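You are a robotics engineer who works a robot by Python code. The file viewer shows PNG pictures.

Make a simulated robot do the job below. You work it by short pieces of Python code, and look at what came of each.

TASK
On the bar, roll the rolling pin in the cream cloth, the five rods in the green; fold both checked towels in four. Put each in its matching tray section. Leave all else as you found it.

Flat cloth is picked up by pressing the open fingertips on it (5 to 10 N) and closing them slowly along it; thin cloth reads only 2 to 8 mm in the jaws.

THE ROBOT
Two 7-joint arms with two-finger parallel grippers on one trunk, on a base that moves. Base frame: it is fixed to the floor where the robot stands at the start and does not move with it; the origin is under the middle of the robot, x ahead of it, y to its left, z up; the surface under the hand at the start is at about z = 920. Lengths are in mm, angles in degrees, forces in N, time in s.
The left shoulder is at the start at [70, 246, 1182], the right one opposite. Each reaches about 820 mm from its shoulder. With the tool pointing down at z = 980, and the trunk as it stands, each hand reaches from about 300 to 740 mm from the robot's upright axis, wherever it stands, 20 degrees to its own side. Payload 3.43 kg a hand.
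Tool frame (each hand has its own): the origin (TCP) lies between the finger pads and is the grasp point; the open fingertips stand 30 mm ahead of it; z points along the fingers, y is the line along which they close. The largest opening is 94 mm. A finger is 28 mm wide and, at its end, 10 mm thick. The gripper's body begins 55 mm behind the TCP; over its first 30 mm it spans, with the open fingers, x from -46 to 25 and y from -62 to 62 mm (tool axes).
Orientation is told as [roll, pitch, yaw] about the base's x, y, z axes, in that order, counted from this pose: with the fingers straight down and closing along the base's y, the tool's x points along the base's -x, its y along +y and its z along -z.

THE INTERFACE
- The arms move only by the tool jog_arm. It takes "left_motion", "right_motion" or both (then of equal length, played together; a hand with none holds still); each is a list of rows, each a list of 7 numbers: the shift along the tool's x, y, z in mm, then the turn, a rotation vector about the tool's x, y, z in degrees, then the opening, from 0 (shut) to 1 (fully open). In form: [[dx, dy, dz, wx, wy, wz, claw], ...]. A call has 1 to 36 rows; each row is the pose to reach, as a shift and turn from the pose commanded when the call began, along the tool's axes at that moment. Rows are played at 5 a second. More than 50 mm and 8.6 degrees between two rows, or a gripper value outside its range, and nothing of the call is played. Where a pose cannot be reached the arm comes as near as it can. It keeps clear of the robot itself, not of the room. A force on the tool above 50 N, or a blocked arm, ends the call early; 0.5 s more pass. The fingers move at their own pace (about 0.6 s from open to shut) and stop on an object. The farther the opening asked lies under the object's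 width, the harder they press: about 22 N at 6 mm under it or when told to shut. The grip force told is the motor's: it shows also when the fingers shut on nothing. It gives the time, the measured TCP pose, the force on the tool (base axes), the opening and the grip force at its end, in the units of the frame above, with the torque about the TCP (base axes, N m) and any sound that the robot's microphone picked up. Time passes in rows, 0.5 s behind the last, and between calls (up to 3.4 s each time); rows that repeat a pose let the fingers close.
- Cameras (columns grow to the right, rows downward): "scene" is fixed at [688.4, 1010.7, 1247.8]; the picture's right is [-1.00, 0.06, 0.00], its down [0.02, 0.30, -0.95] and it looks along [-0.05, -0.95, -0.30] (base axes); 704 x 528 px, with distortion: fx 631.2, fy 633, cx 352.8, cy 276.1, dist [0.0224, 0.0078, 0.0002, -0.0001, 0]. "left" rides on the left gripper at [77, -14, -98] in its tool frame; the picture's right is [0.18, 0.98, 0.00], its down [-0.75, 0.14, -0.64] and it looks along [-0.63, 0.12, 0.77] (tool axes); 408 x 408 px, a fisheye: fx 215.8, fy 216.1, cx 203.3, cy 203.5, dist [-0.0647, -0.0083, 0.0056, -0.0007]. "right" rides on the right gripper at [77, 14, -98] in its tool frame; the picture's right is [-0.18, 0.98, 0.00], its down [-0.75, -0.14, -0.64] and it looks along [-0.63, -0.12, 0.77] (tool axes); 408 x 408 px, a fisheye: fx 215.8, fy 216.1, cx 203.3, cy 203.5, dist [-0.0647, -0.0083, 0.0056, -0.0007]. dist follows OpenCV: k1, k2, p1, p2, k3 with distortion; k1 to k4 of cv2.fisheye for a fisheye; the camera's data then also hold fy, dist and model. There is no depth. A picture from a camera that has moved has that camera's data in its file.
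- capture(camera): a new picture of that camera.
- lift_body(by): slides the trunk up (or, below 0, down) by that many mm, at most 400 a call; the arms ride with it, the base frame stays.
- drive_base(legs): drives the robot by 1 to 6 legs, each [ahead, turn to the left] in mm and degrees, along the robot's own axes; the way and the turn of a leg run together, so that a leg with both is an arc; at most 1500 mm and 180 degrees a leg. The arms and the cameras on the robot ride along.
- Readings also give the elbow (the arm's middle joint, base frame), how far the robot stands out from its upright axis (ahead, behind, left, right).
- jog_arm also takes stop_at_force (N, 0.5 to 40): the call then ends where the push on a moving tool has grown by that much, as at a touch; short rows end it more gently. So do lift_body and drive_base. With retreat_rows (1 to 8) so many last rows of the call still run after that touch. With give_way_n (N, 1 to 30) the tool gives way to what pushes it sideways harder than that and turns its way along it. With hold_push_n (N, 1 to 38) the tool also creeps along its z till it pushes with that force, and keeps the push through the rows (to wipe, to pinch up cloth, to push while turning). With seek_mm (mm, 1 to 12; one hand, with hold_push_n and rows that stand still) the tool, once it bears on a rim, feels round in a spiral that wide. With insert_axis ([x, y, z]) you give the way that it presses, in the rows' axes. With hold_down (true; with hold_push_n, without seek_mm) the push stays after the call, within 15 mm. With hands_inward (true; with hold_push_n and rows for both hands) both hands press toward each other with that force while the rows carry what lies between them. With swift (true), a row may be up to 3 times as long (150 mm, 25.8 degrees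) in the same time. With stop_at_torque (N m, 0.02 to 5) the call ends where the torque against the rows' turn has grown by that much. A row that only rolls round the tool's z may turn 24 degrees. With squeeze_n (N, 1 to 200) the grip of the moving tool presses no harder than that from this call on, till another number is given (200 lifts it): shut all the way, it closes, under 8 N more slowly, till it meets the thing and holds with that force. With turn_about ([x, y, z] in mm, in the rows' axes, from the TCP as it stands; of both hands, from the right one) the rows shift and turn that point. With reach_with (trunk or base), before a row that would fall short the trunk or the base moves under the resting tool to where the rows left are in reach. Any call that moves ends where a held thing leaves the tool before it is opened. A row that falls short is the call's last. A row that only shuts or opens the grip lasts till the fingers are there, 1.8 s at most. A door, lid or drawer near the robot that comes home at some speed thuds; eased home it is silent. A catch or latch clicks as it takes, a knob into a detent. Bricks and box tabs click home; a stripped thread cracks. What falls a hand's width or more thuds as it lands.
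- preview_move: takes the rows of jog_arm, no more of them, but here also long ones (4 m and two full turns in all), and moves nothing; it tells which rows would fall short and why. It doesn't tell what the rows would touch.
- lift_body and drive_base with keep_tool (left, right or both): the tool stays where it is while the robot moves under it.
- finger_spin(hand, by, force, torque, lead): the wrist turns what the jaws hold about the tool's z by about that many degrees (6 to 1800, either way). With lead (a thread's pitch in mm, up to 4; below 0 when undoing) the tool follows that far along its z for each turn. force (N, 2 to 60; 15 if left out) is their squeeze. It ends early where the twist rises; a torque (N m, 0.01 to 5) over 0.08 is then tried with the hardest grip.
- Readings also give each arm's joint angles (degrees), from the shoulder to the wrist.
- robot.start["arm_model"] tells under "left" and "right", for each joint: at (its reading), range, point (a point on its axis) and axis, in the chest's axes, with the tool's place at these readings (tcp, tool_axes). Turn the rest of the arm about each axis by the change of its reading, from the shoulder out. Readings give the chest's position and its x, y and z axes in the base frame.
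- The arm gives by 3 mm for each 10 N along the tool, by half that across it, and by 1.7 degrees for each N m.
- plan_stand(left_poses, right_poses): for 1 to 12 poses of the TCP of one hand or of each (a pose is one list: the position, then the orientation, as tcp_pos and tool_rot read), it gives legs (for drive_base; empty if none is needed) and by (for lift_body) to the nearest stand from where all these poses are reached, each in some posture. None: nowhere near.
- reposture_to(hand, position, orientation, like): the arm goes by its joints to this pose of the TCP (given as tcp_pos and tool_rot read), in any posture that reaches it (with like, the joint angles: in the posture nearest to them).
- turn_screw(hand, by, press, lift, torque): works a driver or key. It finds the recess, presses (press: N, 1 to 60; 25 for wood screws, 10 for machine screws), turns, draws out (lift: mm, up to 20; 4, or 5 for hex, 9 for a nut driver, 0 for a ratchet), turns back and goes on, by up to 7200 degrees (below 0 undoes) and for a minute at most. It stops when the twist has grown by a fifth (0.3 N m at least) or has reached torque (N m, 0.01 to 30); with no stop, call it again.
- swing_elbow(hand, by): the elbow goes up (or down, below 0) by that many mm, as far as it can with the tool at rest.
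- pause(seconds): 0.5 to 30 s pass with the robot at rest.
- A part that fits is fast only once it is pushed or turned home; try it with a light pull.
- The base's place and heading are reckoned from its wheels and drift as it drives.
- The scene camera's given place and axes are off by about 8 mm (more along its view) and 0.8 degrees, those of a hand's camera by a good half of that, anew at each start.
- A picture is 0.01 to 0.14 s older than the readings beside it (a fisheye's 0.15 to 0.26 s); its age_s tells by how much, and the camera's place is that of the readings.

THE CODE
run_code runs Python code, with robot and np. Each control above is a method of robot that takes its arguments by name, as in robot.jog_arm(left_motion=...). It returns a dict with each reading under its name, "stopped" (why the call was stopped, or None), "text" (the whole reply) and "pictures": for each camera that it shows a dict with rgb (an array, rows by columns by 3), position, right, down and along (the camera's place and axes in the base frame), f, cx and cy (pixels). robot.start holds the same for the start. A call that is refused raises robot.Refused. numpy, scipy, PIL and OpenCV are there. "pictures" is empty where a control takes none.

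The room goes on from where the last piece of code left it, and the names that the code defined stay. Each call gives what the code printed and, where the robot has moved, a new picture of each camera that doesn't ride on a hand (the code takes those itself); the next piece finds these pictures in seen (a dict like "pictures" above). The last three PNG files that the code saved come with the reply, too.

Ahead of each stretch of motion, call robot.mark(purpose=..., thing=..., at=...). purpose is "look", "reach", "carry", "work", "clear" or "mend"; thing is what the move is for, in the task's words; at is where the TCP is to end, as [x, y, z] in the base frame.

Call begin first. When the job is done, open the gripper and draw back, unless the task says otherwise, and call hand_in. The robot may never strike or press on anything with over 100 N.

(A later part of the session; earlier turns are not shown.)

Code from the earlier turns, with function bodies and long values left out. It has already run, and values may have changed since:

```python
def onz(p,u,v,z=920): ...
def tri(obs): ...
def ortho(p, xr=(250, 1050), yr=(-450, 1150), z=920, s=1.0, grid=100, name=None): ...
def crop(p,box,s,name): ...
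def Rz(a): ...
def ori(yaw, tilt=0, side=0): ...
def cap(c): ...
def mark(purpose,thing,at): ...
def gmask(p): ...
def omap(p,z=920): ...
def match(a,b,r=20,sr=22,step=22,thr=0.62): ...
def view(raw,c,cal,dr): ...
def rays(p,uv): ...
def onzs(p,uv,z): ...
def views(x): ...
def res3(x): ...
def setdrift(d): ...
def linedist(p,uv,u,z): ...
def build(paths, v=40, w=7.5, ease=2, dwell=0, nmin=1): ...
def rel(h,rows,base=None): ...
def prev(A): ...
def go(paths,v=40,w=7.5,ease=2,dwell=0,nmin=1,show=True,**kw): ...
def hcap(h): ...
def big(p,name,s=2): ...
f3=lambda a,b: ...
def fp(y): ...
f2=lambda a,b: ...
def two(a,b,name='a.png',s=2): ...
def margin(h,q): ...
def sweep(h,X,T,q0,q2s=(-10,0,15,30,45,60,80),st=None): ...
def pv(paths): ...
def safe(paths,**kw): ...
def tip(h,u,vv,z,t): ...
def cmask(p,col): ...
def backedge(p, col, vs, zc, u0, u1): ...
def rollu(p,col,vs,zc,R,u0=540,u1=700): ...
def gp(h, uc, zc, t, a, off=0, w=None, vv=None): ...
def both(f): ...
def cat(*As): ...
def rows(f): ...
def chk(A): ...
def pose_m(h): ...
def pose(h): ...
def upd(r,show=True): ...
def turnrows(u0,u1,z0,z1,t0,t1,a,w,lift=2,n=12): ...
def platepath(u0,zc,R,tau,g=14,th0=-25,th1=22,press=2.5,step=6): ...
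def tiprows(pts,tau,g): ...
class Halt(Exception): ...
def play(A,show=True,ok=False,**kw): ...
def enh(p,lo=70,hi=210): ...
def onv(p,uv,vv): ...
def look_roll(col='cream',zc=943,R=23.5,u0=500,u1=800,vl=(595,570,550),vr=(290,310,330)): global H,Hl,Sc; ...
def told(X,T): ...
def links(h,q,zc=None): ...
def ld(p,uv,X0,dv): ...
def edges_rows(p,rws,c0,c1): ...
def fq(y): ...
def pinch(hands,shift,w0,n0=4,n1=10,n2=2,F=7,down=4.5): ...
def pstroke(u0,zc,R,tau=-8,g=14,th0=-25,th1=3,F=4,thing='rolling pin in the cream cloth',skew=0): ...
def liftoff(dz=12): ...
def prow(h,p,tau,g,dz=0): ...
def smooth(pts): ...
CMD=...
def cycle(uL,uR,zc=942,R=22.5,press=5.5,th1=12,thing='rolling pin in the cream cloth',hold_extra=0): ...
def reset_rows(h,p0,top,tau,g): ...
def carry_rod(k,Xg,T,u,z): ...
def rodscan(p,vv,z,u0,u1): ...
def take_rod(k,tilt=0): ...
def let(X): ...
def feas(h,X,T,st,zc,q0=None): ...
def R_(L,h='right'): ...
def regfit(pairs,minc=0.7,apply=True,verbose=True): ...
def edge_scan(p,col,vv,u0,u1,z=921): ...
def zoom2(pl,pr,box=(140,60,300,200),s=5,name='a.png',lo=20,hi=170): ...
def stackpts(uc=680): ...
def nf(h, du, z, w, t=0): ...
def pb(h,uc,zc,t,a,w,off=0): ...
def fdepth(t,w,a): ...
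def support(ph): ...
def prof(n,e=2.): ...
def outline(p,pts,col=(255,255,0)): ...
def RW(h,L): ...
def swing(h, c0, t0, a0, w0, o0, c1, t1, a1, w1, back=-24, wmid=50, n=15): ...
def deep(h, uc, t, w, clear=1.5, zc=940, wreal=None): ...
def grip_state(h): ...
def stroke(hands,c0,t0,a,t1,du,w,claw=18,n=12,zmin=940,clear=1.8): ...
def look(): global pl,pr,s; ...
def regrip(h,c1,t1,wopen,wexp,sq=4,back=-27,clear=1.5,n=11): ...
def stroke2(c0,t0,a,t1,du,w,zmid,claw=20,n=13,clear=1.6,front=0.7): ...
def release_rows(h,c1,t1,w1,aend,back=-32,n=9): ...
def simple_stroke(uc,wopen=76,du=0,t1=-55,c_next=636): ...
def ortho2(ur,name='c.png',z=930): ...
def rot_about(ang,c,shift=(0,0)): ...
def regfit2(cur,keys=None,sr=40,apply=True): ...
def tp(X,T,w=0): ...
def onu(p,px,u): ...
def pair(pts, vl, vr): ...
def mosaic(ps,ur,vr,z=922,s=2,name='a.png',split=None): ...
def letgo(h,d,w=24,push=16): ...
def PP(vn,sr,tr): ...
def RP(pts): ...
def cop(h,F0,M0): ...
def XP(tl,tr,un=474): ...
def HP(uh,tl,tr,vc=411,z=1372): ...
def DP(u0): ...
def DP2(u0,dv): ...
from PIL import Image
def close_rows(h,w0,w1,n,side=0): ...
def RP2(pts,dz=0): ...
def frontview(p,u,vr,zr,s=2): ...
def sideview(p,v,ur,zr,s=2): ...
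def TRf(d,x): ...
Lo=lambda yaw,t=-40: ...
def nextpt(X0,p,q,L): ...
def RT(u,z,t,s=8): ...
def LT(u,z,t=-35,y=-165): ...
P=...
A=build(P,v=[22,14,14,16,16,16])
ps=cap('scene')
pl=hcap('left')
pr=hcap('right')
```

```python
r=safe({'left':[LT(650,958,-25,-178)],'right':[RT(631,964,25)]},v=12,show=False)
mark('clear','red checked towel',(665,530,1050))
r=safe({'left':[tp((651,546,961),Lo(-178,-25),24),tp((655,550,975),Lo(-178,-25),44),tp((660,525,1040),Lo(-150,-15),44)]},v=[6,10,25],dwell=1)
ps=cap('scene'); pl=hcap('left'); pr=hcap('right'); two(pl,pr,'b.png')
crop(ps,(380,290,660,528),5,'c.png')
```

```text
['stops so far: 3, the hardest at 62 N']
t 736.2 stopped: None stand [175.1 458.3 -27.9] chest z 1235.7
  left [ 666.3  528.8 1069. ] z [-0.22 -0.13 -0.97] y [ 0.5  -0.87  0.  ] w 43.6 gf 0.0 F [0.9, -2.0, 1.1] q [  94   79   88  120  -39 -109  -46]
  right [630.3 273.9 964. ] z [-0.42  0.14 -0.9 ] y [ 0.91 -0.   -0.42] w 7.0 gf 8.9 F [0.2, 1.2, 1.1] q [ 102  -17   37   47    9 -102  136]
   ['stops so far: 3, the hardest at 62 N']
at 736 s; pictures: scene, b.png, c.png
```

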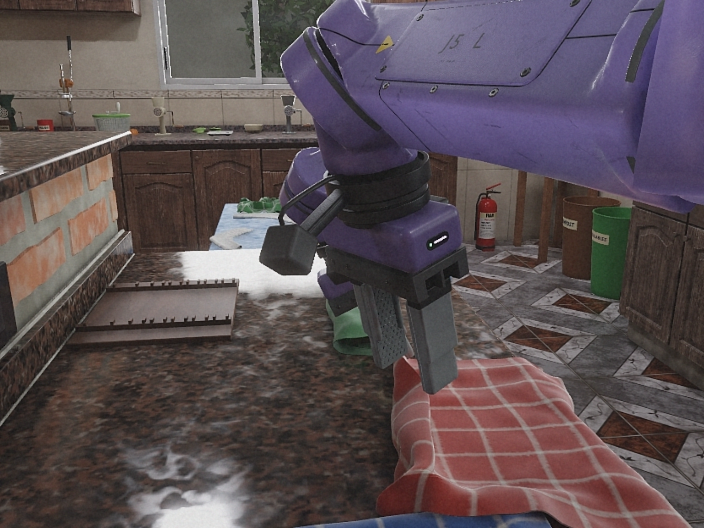

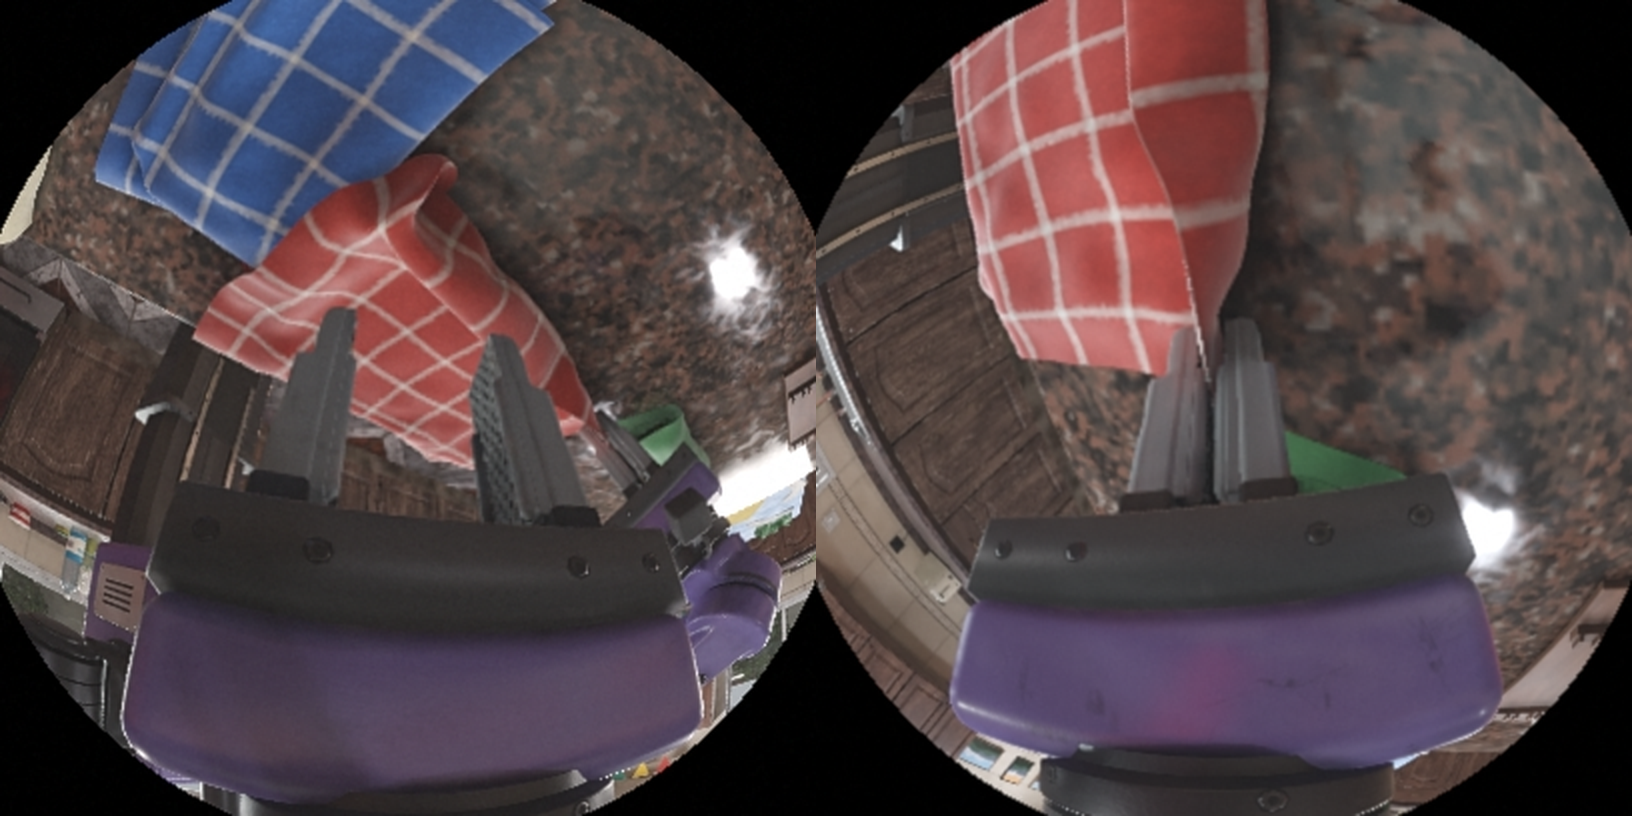

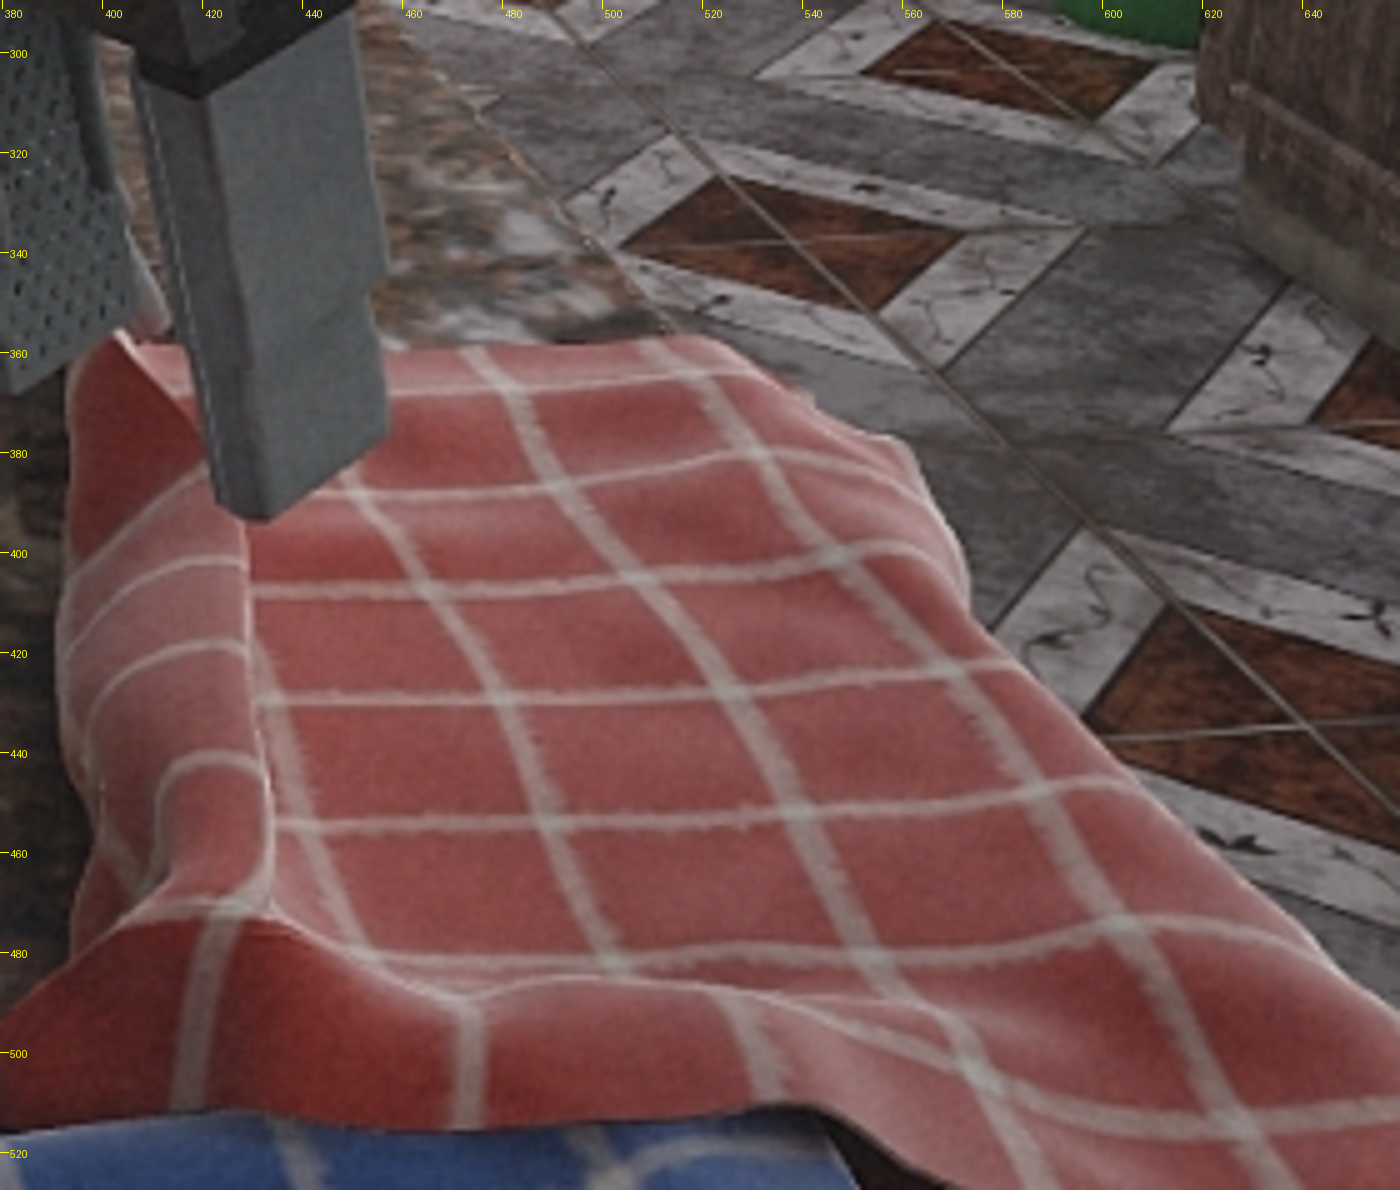

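```python
TO=Rz(-25)@ori(0,0,45)
mark('reach','red checked towel, open corners',(445,190,980))
P={'right':[(np.array([634,274,967.]),ori(-90,25,8),28),(np.array([648,268,1012.]),ori(-90,22,8),36),tp((560,215,1000),Rz(-55)@ori(0,0,20),50),tp((445,205,955),TO,56)],
   'left':[tp((660,525,1040),Lo(-150,-15),44),tp((660,515,1040),Lo(-145,-12),44),tp((645,420,1030),ori(-112),50),tp((622,290,985),ori(-90),50)]}
r=safe(P,v=[6,14,30,30],dwell=1)
ps=cap('scene'); pl=hcap('left'); pr=hcap('right'); two(pl,pr,'b.png')
crop(ps,(380,290,660,528),5,'c.png')
```

```text
t 740.6 stopped: None stand [175.1 458.3 -27.9] chest z 1238.1
  left [ 621.7  289.8 1016.3] z [-0.01 -0.01 -1.  ] y [ 1.   -0.   -0.01] w 49.6 gf 0.0 F [-0.8, -1.4, 0.3] q [ 93  29  81 100 -58 -99  39]
  right [436.1 186.3 977.1] z [ 0.3   0.64 -0.71] y [0.3  0.64 0.71] w 54.0 gf 0.0 F [-0.4, 0.6, 0.7] q [112  67  41 130 -48 -35  36]
   ['stops so far: 3, the hardest at 62 N']
at 741 s; pictures: scene, b.png, c.png
```

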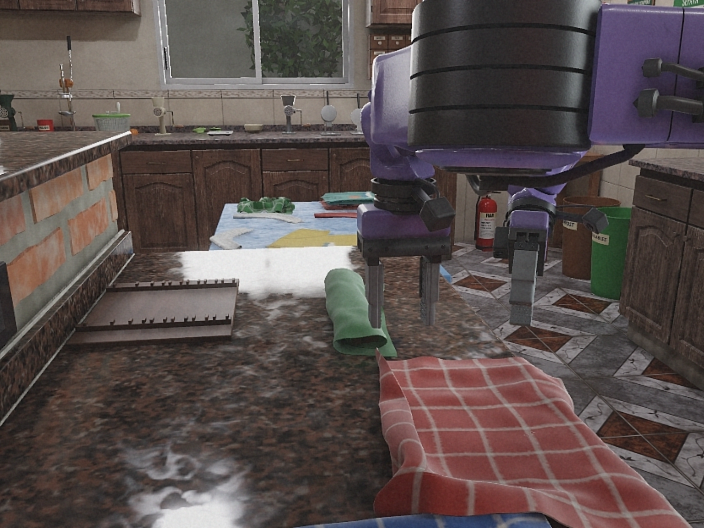

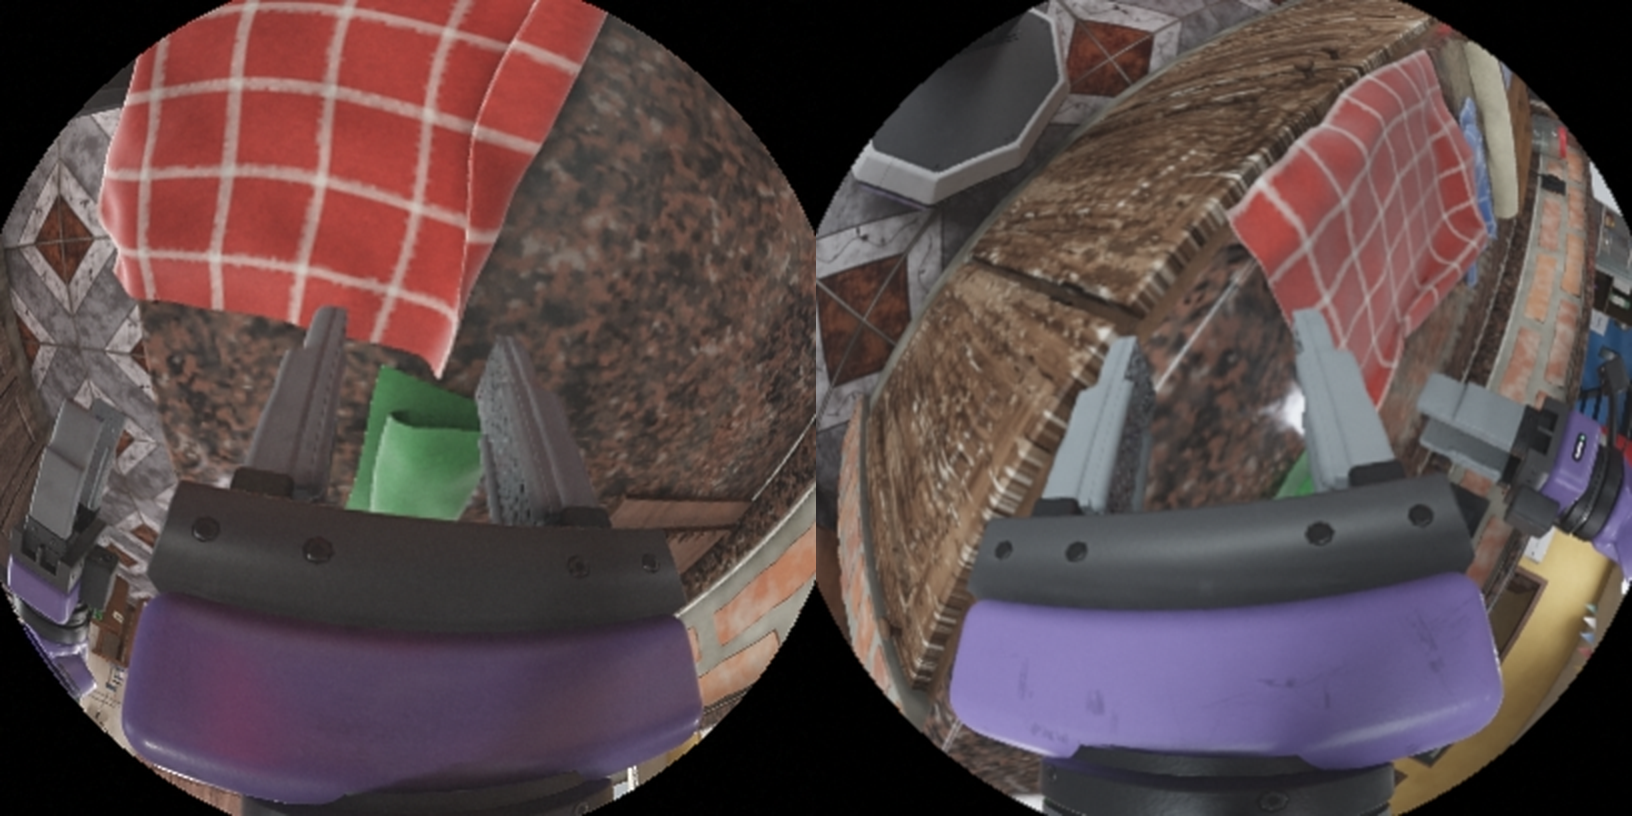

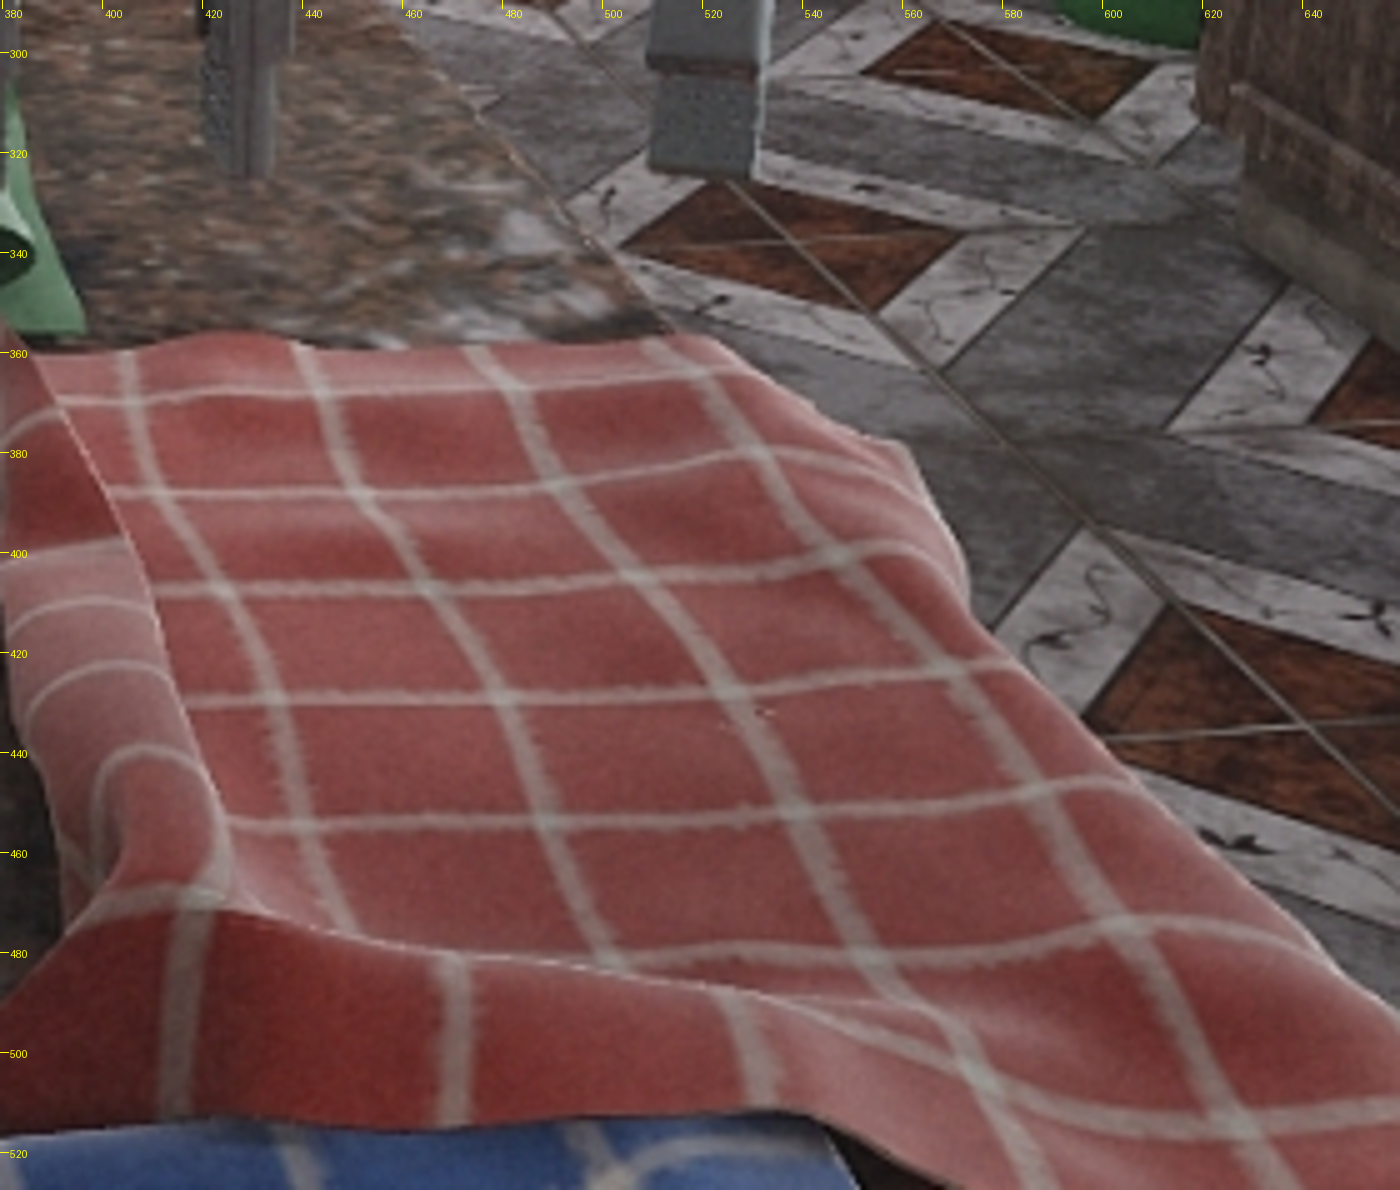

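```python
a=crop(pr,(195,70,295,170),9,'d.png'); b=crop(pl,(170,90,270,200),8,'d.png')
W=Image.new('RGB',(1700,900)); W.paste(a,(0,0)); W.paste(b,(900,0)); W.save('d.png')
print(tri([(pl,220,189),(ps,377,349)]),tri([(pl,220,189),(pr,283,203)]))
print(tri([(pl,231,156),(ps,387,364)]), tri([(pl,235,120),(ps,405,398)]))
for q in [(206,108),(223,92),(247,70)]: print(q,[np.round(onz(pr,*q,z)) for z in(920,910,900,890)])
print(np.round(onz(pr,229,143,923)),np.round(onz(ps,510,358,923)))
```

```text
(array([643.99, 246.01, 935.21]), [array([-2.7, -2.3]), array([-2.5, -1.5])]) (array([634.36, 273.24, 958.28]), [array([ -4.9, -13.4]), array([2.1, 7.7])])
(array([642.09, 286.72, 935.07]), [array([-5.8, -4.7]), array([-5.2, -2.6])]) (array([634.54, 318.05, 909.68]), [array([-12.4,  -9. ]), array([-12.2,  -5. ])])
(206, 108) [array([435., 264., 920.]), array([442., 271., 910.]), array([449., 278., 900.]), array([457., 285., 890.])]
(223, 92) [array([438., 292., 920.]), array([445., 301., 910.]), array([452., 310., 900.]), array([460., 319., 890.])]
(247, 70) [array([441., 341., 920.]), array([448., 354., 910.]), array([456., 367., 900.]), array([463., 379., 890.])]
[484. 264. 923.] [479. 272. 923.]
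at 741 s; pictures: d.png
```

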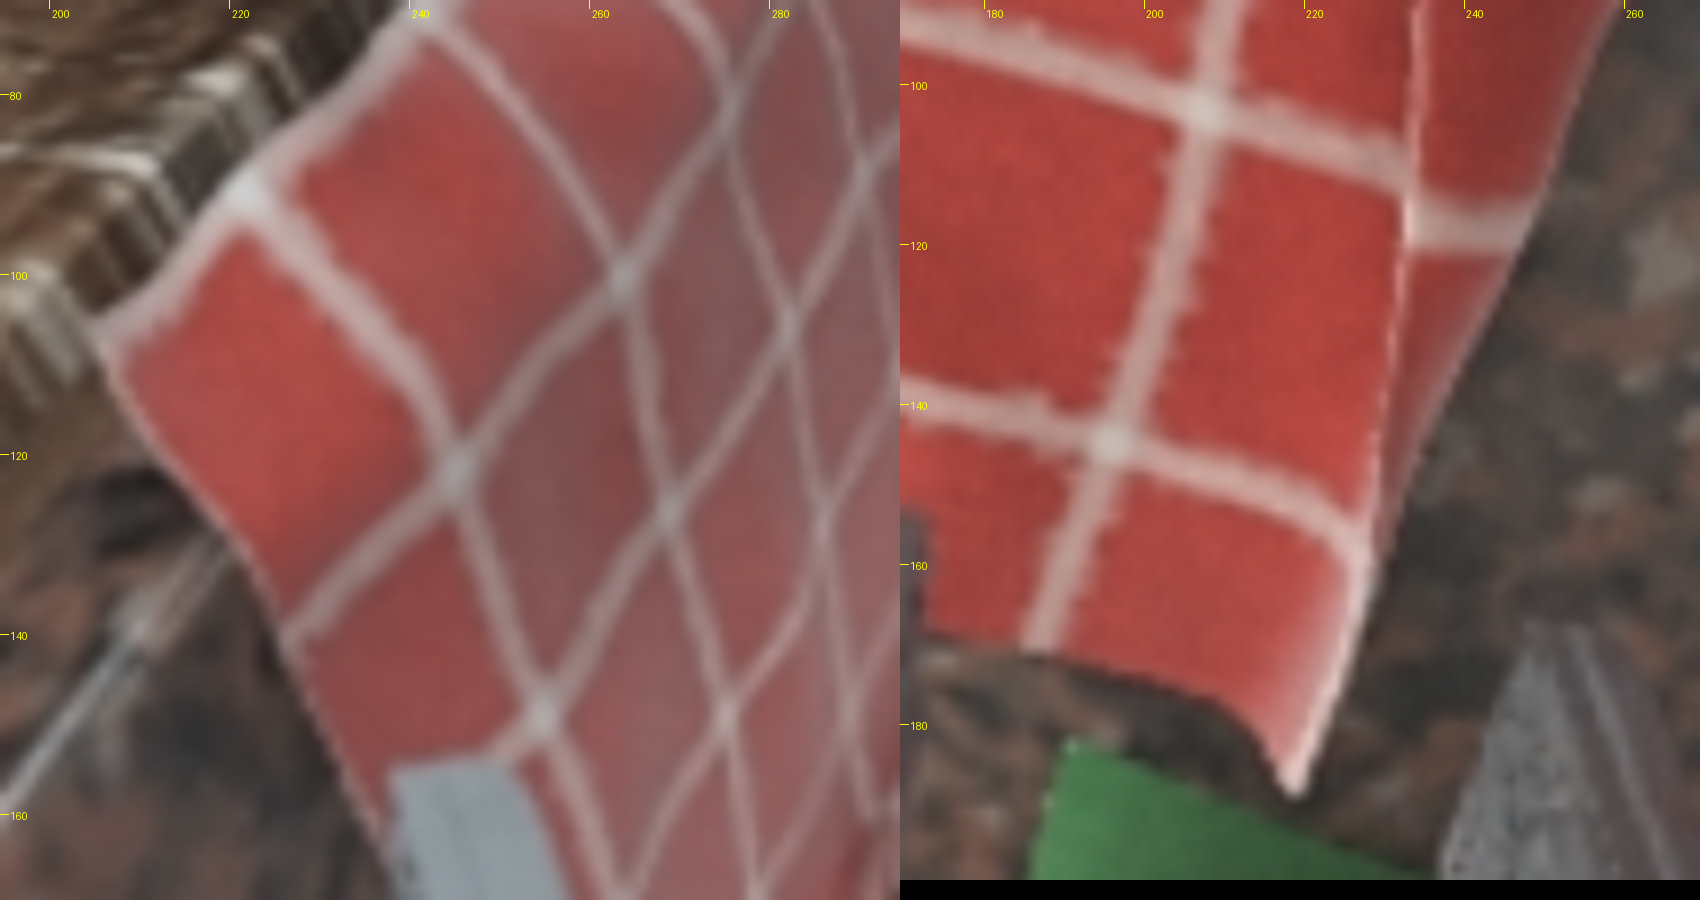

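```python
for q in [(210,139),(197,156),(173,193)]: print([np.round(onz(pr,*q,z),1) for z in(920,917)])
a=ortho(pr,(400,540),(190,330),z=920,s=5,grid=10); b=ortho(pl,(420,680),(200,340),z=921,s=5,grid=20)
W=Image.new('RGB',(1400,1300)); W.paste(a,(0,0)); W.paste(b,(700,0)); W.save('a.png')
```

```text
[array([462.3, 248.9, 920. ]), array([465.1, 250.8, 917. ])]
[array([462.1, 227.4, 920. ]), array([464.9, 228.7, 917. ])]
[array([464.9, 187.4, 920. ]), array([467.7, 187.9, 917. ])]
at 741 s; pictures: a.png
```

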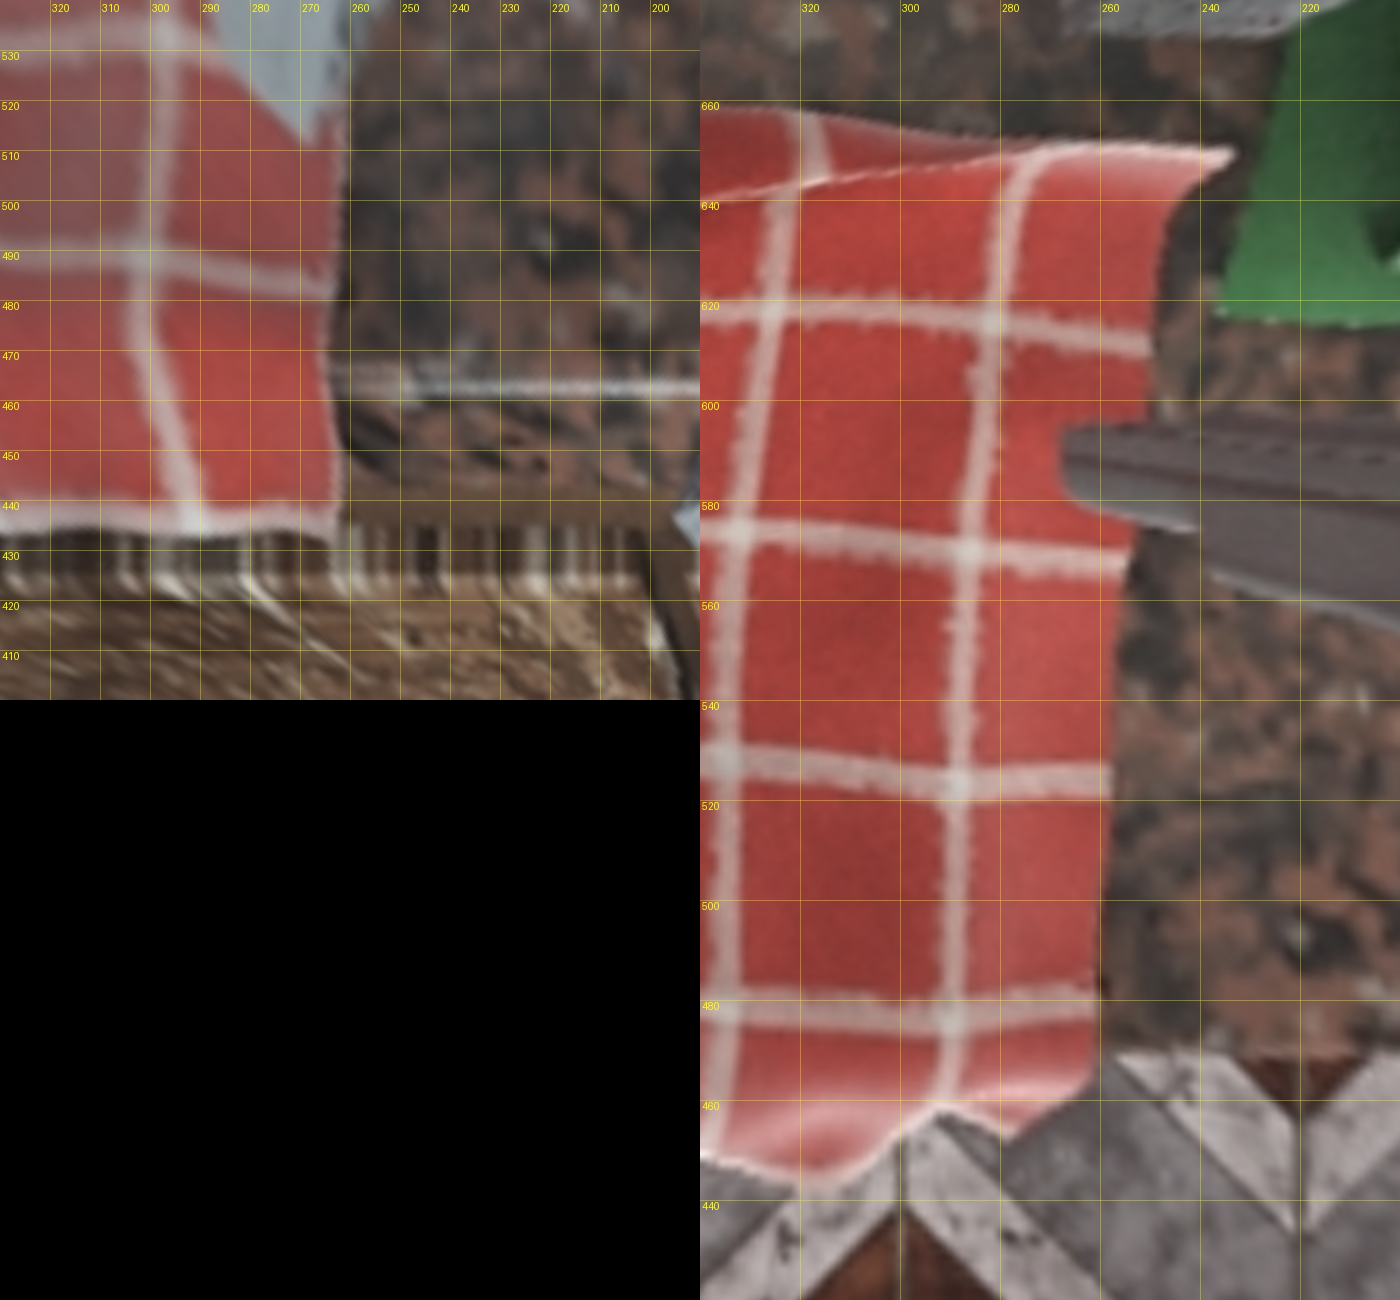

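```python
TO=Rz(-10)@ori(0,0,42); U=np.array([446,307,927.]); C=U-28*TO[:,1]
mark('reach','red checked towel, open corners',C-30*TO[:,2])
P={'right':[tp(C-50*TO[:,2],TO,56),tp(C-12*TO[:,2],TO,56)],'left':[tp((642,272,955),ori(-90),50),tp((643,270,927),ori(-90),50)]}
r=safe(P,v=[14,9],stop_at_force=6,dwell=1)
ps=cap('scene'); pl=hcap('left'); pr=hcap('right'); two(pl,pr,'b.png')
crop(pr,(140,90,300,250),6,'d.png')
```

```text
t 744.7 stopped: None stand [175.1 458.3 -27.9] chest z 1235.0
  left [643.3 270.4 956.5] z [-0.  0. -1.] y [ 1.    0.01 -0.  ] w 49.6 gf 0.0 F [-0.1, -1.4, 0.9] q [ 88  24  79  90 -64 -93  33]
  right [437.4 258.6 939.1] z [ 0.12  0.66 -0.74] y [0.13 0.73 0.67] w 54.0 gf 0.0 F [-0.2, 0.7, 1.4] q [105  47  45 126 -48 -30  32]
   ['stops so far: 3, the hardest at 62 N']
at 745 s; pictures: scene, b.png, d.png
```

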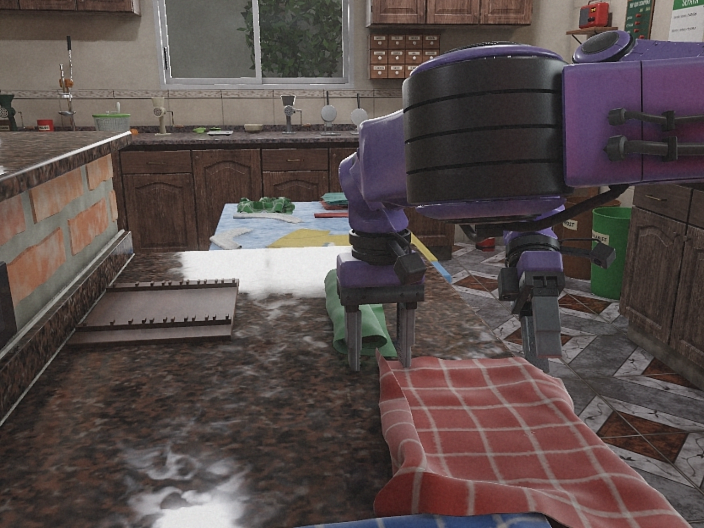

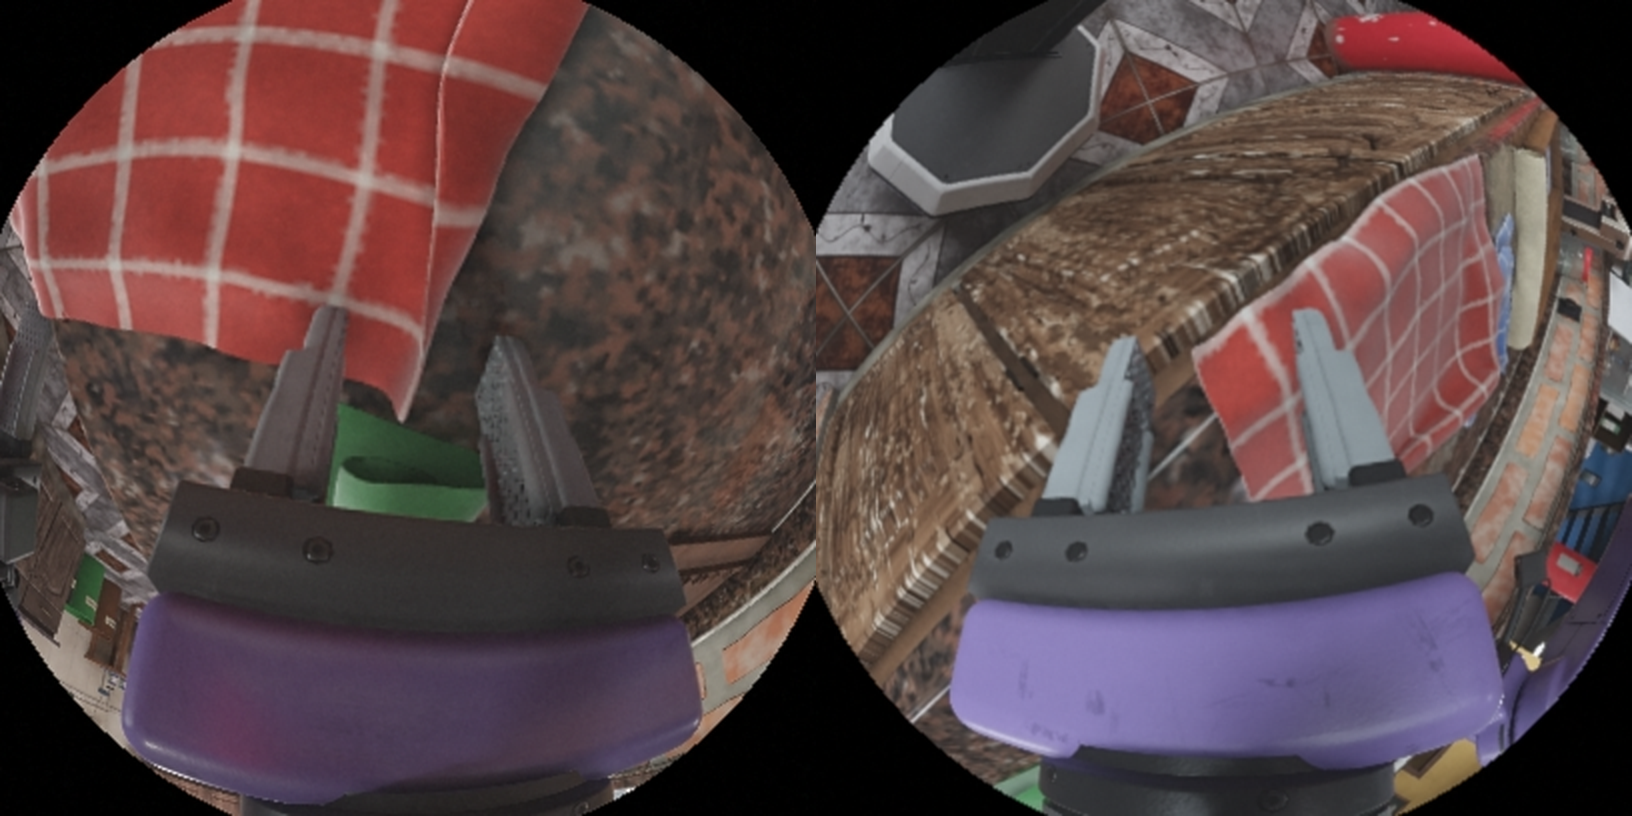

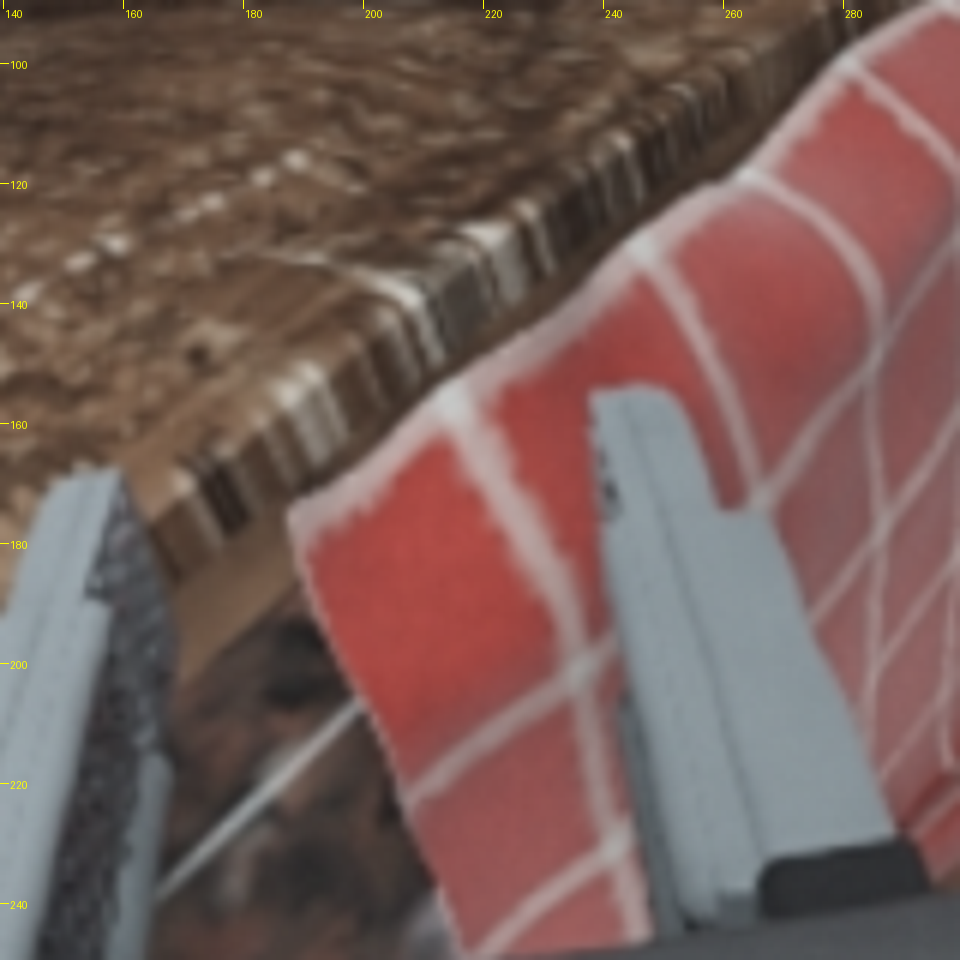

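```python
X,T=pose('right')
for z in(915,910,905,900): Y=onz(pr,188,176,z); print(np.round(Y,1),np.round(T.T@(Y-X),1), np.round(onz(pr,214,156,z),1))
print(np.round(onz(pr,207,223,923)),np.round(onz(pr,236,202,923)))
print(np.round(onz(pl,201,210,940)),np.round(onz(pl,210,168,940)),np.round(onz(pl,190,192,922)))
```

```text
[433.9 268.3 915. ] [ 5.2 -9.5 23.9] [435.5 294.5 915. ]
[437.9 270.6 910. ] [  1.7 -10.6  29.6] [439.6 298.  910. ]
[441.9 273.  905. ] [ -1.8 -11.7  35.3] [443.7 301.5 905. ]
[445.9 275.3 900. ] [ -5.3 -12.8  41.1] [447.7 305.1 900. ]
[475. 262. 923.] [483. 295. 923.]
[645. 250. 940.] [644. 285. 940.] [636. 251. 922.]
at 745 s; pictures: none, as the robot has not moved
```

```python
C1=C+[2,6,0]; C2=C1+26*TO[:,1]+[0,0,2]
mark('work','red checked towel, open corners and fold corner',C2-30*TO[:,2])
P={'right':[tp(C1,TO,55),tp((C1+C2)/2,TO,28),tp(C2,TO,0)],'left':[tp((643,270,922.4),ori(-90),50),tp((632,270,922.6),ori(-90),26),tp((621,270,923),ori(-90),0)]}
A=build(P,v=[5,4,4],ease=1,dwell=2)
if chk(A): r=play(A,stop_at_force=10,ok=True)
ps=cap('scene'); pl=hcap('left'); pr=hcap('right'); two(pl,pr,'b.png')
a=crop(pr,(150,110,290,250),6,'d.png'); b=crop(pl,(140,100,280,240),6,'d.png')
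W=Image.new('RGB',(1680,840)); W.paste(b,(0,0)); W.paste(a,(840,0)); W.save('d.png')
```

```text
t 747.6 stopped: None stand [175.1 458.3 -27.9] chest z 1238.0
  left [620.8 270.  954.4] z [ 0.   -0.01 -1.  ] y [ 1. -0.  0.] w 3.2 gf 3.0 F [-0.3, -1.5, 2.4] q [ 87  24  79  94 -67 -93  36]
  right [444.  292.  950.3] z [ 0.11  0.66 -0.74] y [0.13 0.73 0.67] w 6.2 gf 11.6 F [-0.5, 0.6, 0.3] q [106  40  46 127 -50 -26  38]
   ['stops so far: 3, the hardest at 62 N']
at 748 s; pictures: scene, b.png, d.png
```

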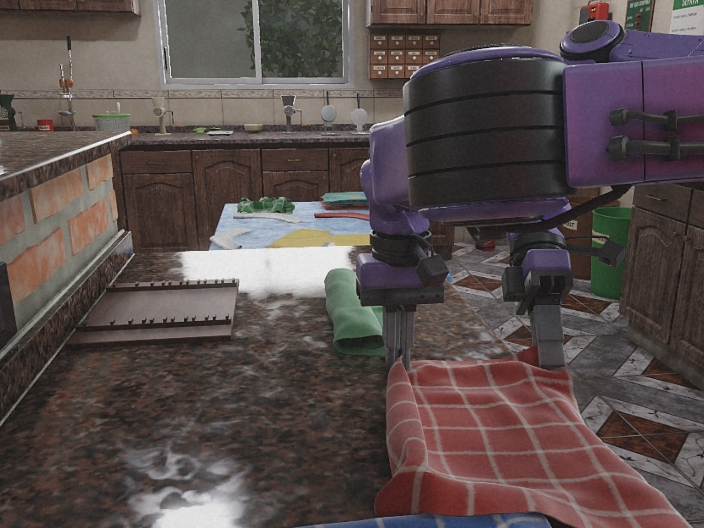

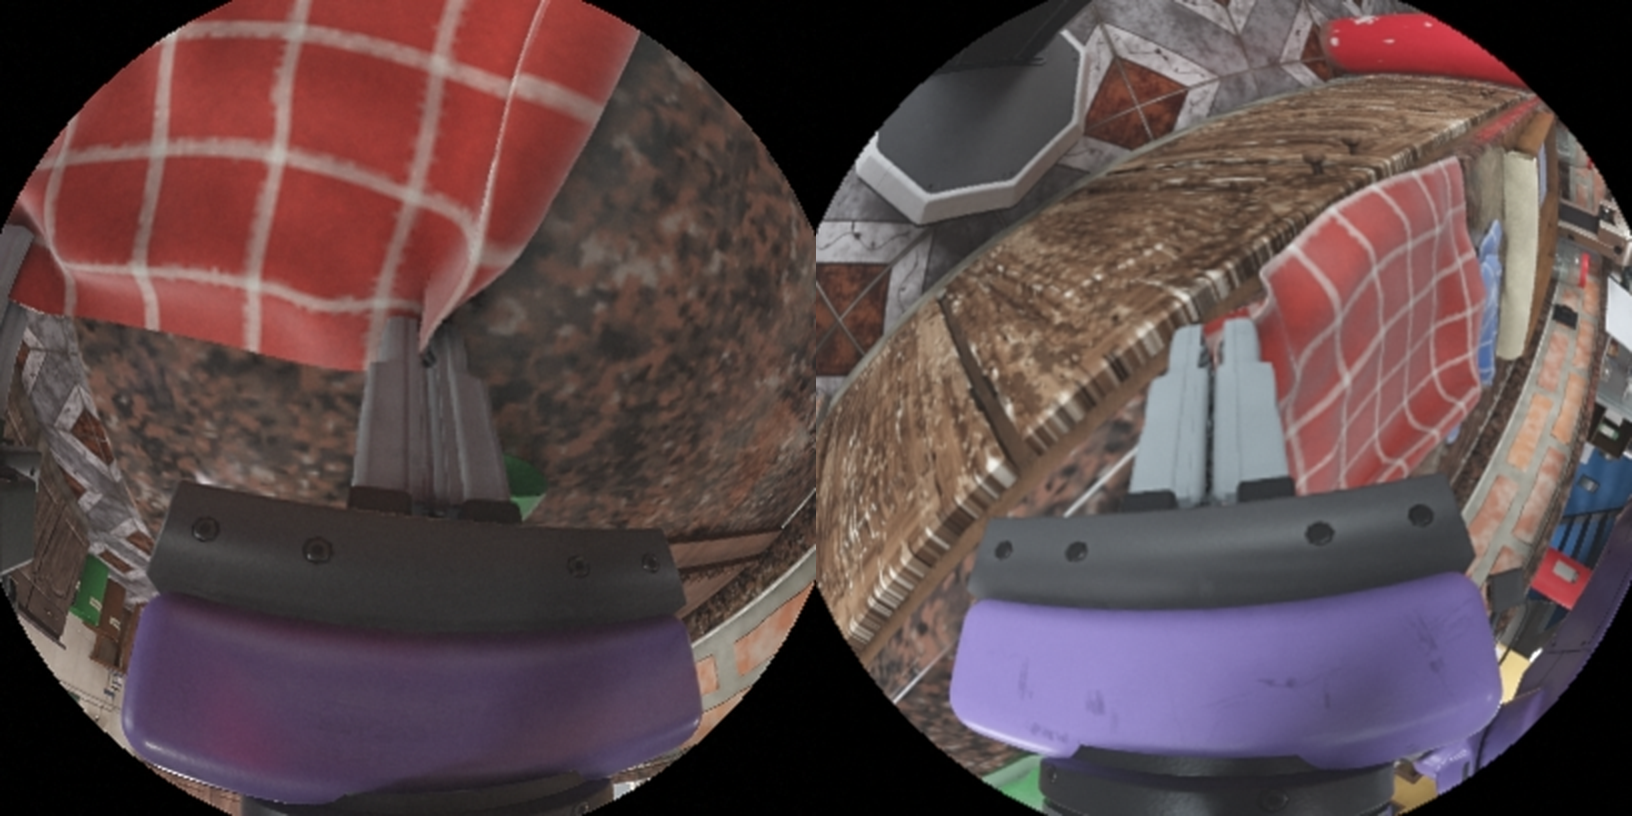

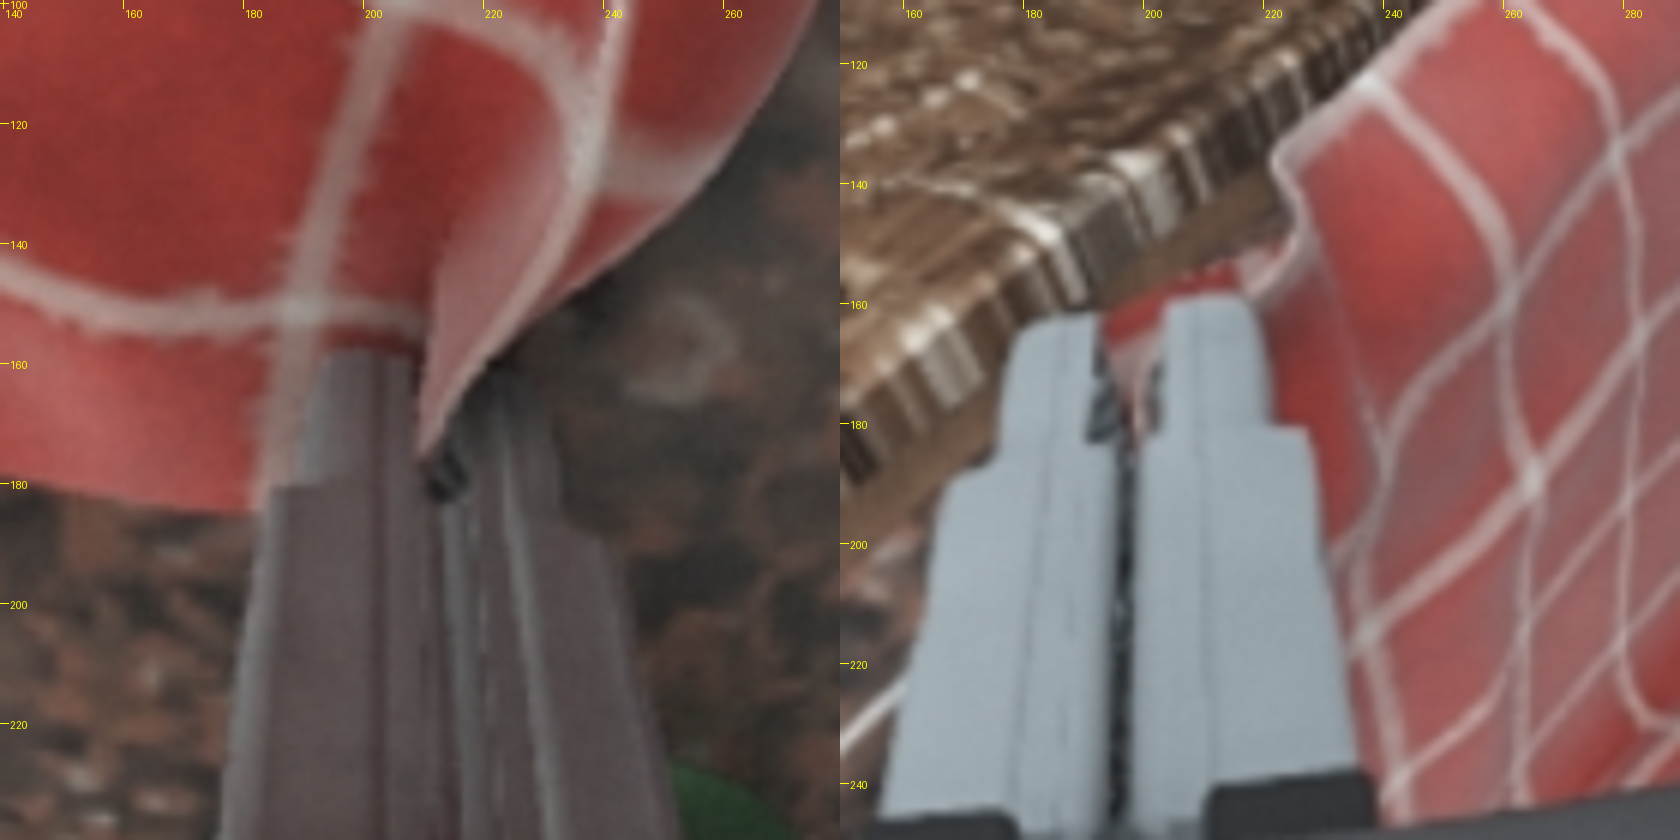

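```python
CMD['left']=None; CMD['right']=None
def RR(v,z,s,u=547,yaw=-5): return tp((u,v,z),Rz(yaw)@ori(0,0,s),0)
def LL(v,z,s,u=718): return tp((u,v,z),ori(-90,0,s),0)
mark('work','red checked towel, second fold',(510,300,1050))
P={'right':[RR(312,950,42,452,-10),RR(315,1030,38,510,-8)],'left':[LL(272,945,-4,624),LL(285,1028,-22,681)]}
r=safe(P,v=[8,16])
ps=cap('scene'); pl=hcap('left'); pr=hcap('right'); two(pl,pr,'b.png')
crop(pr,(150,80,310,250),6,'d.png')
```

```text
t 750.6 stopped: None stand [175.1 458.3 -27.9] chest z 1238.2
  left [ 680.7  295.5 1055.5] z [-0.   -0.37 -0.93] y [ 1. -0. -0.] w 3.2 gf 2.7 F [-0.5, -0.8, -0.8] q [ 88  44  91 104 -67 -81  21]
  right [ 507.8  296.  1053. ] z [ 0.08  0.61 -0.79] y [0.11 0.78 0.62] w 2.0 gf 22.1 F [0.0, 0.6, 0.1] q [116  35  58 119 -33 -45  45]
   ['stops so far: 3, the hardest at 62 N']
at 751 s; pictures: scene, b.png, d.png
```

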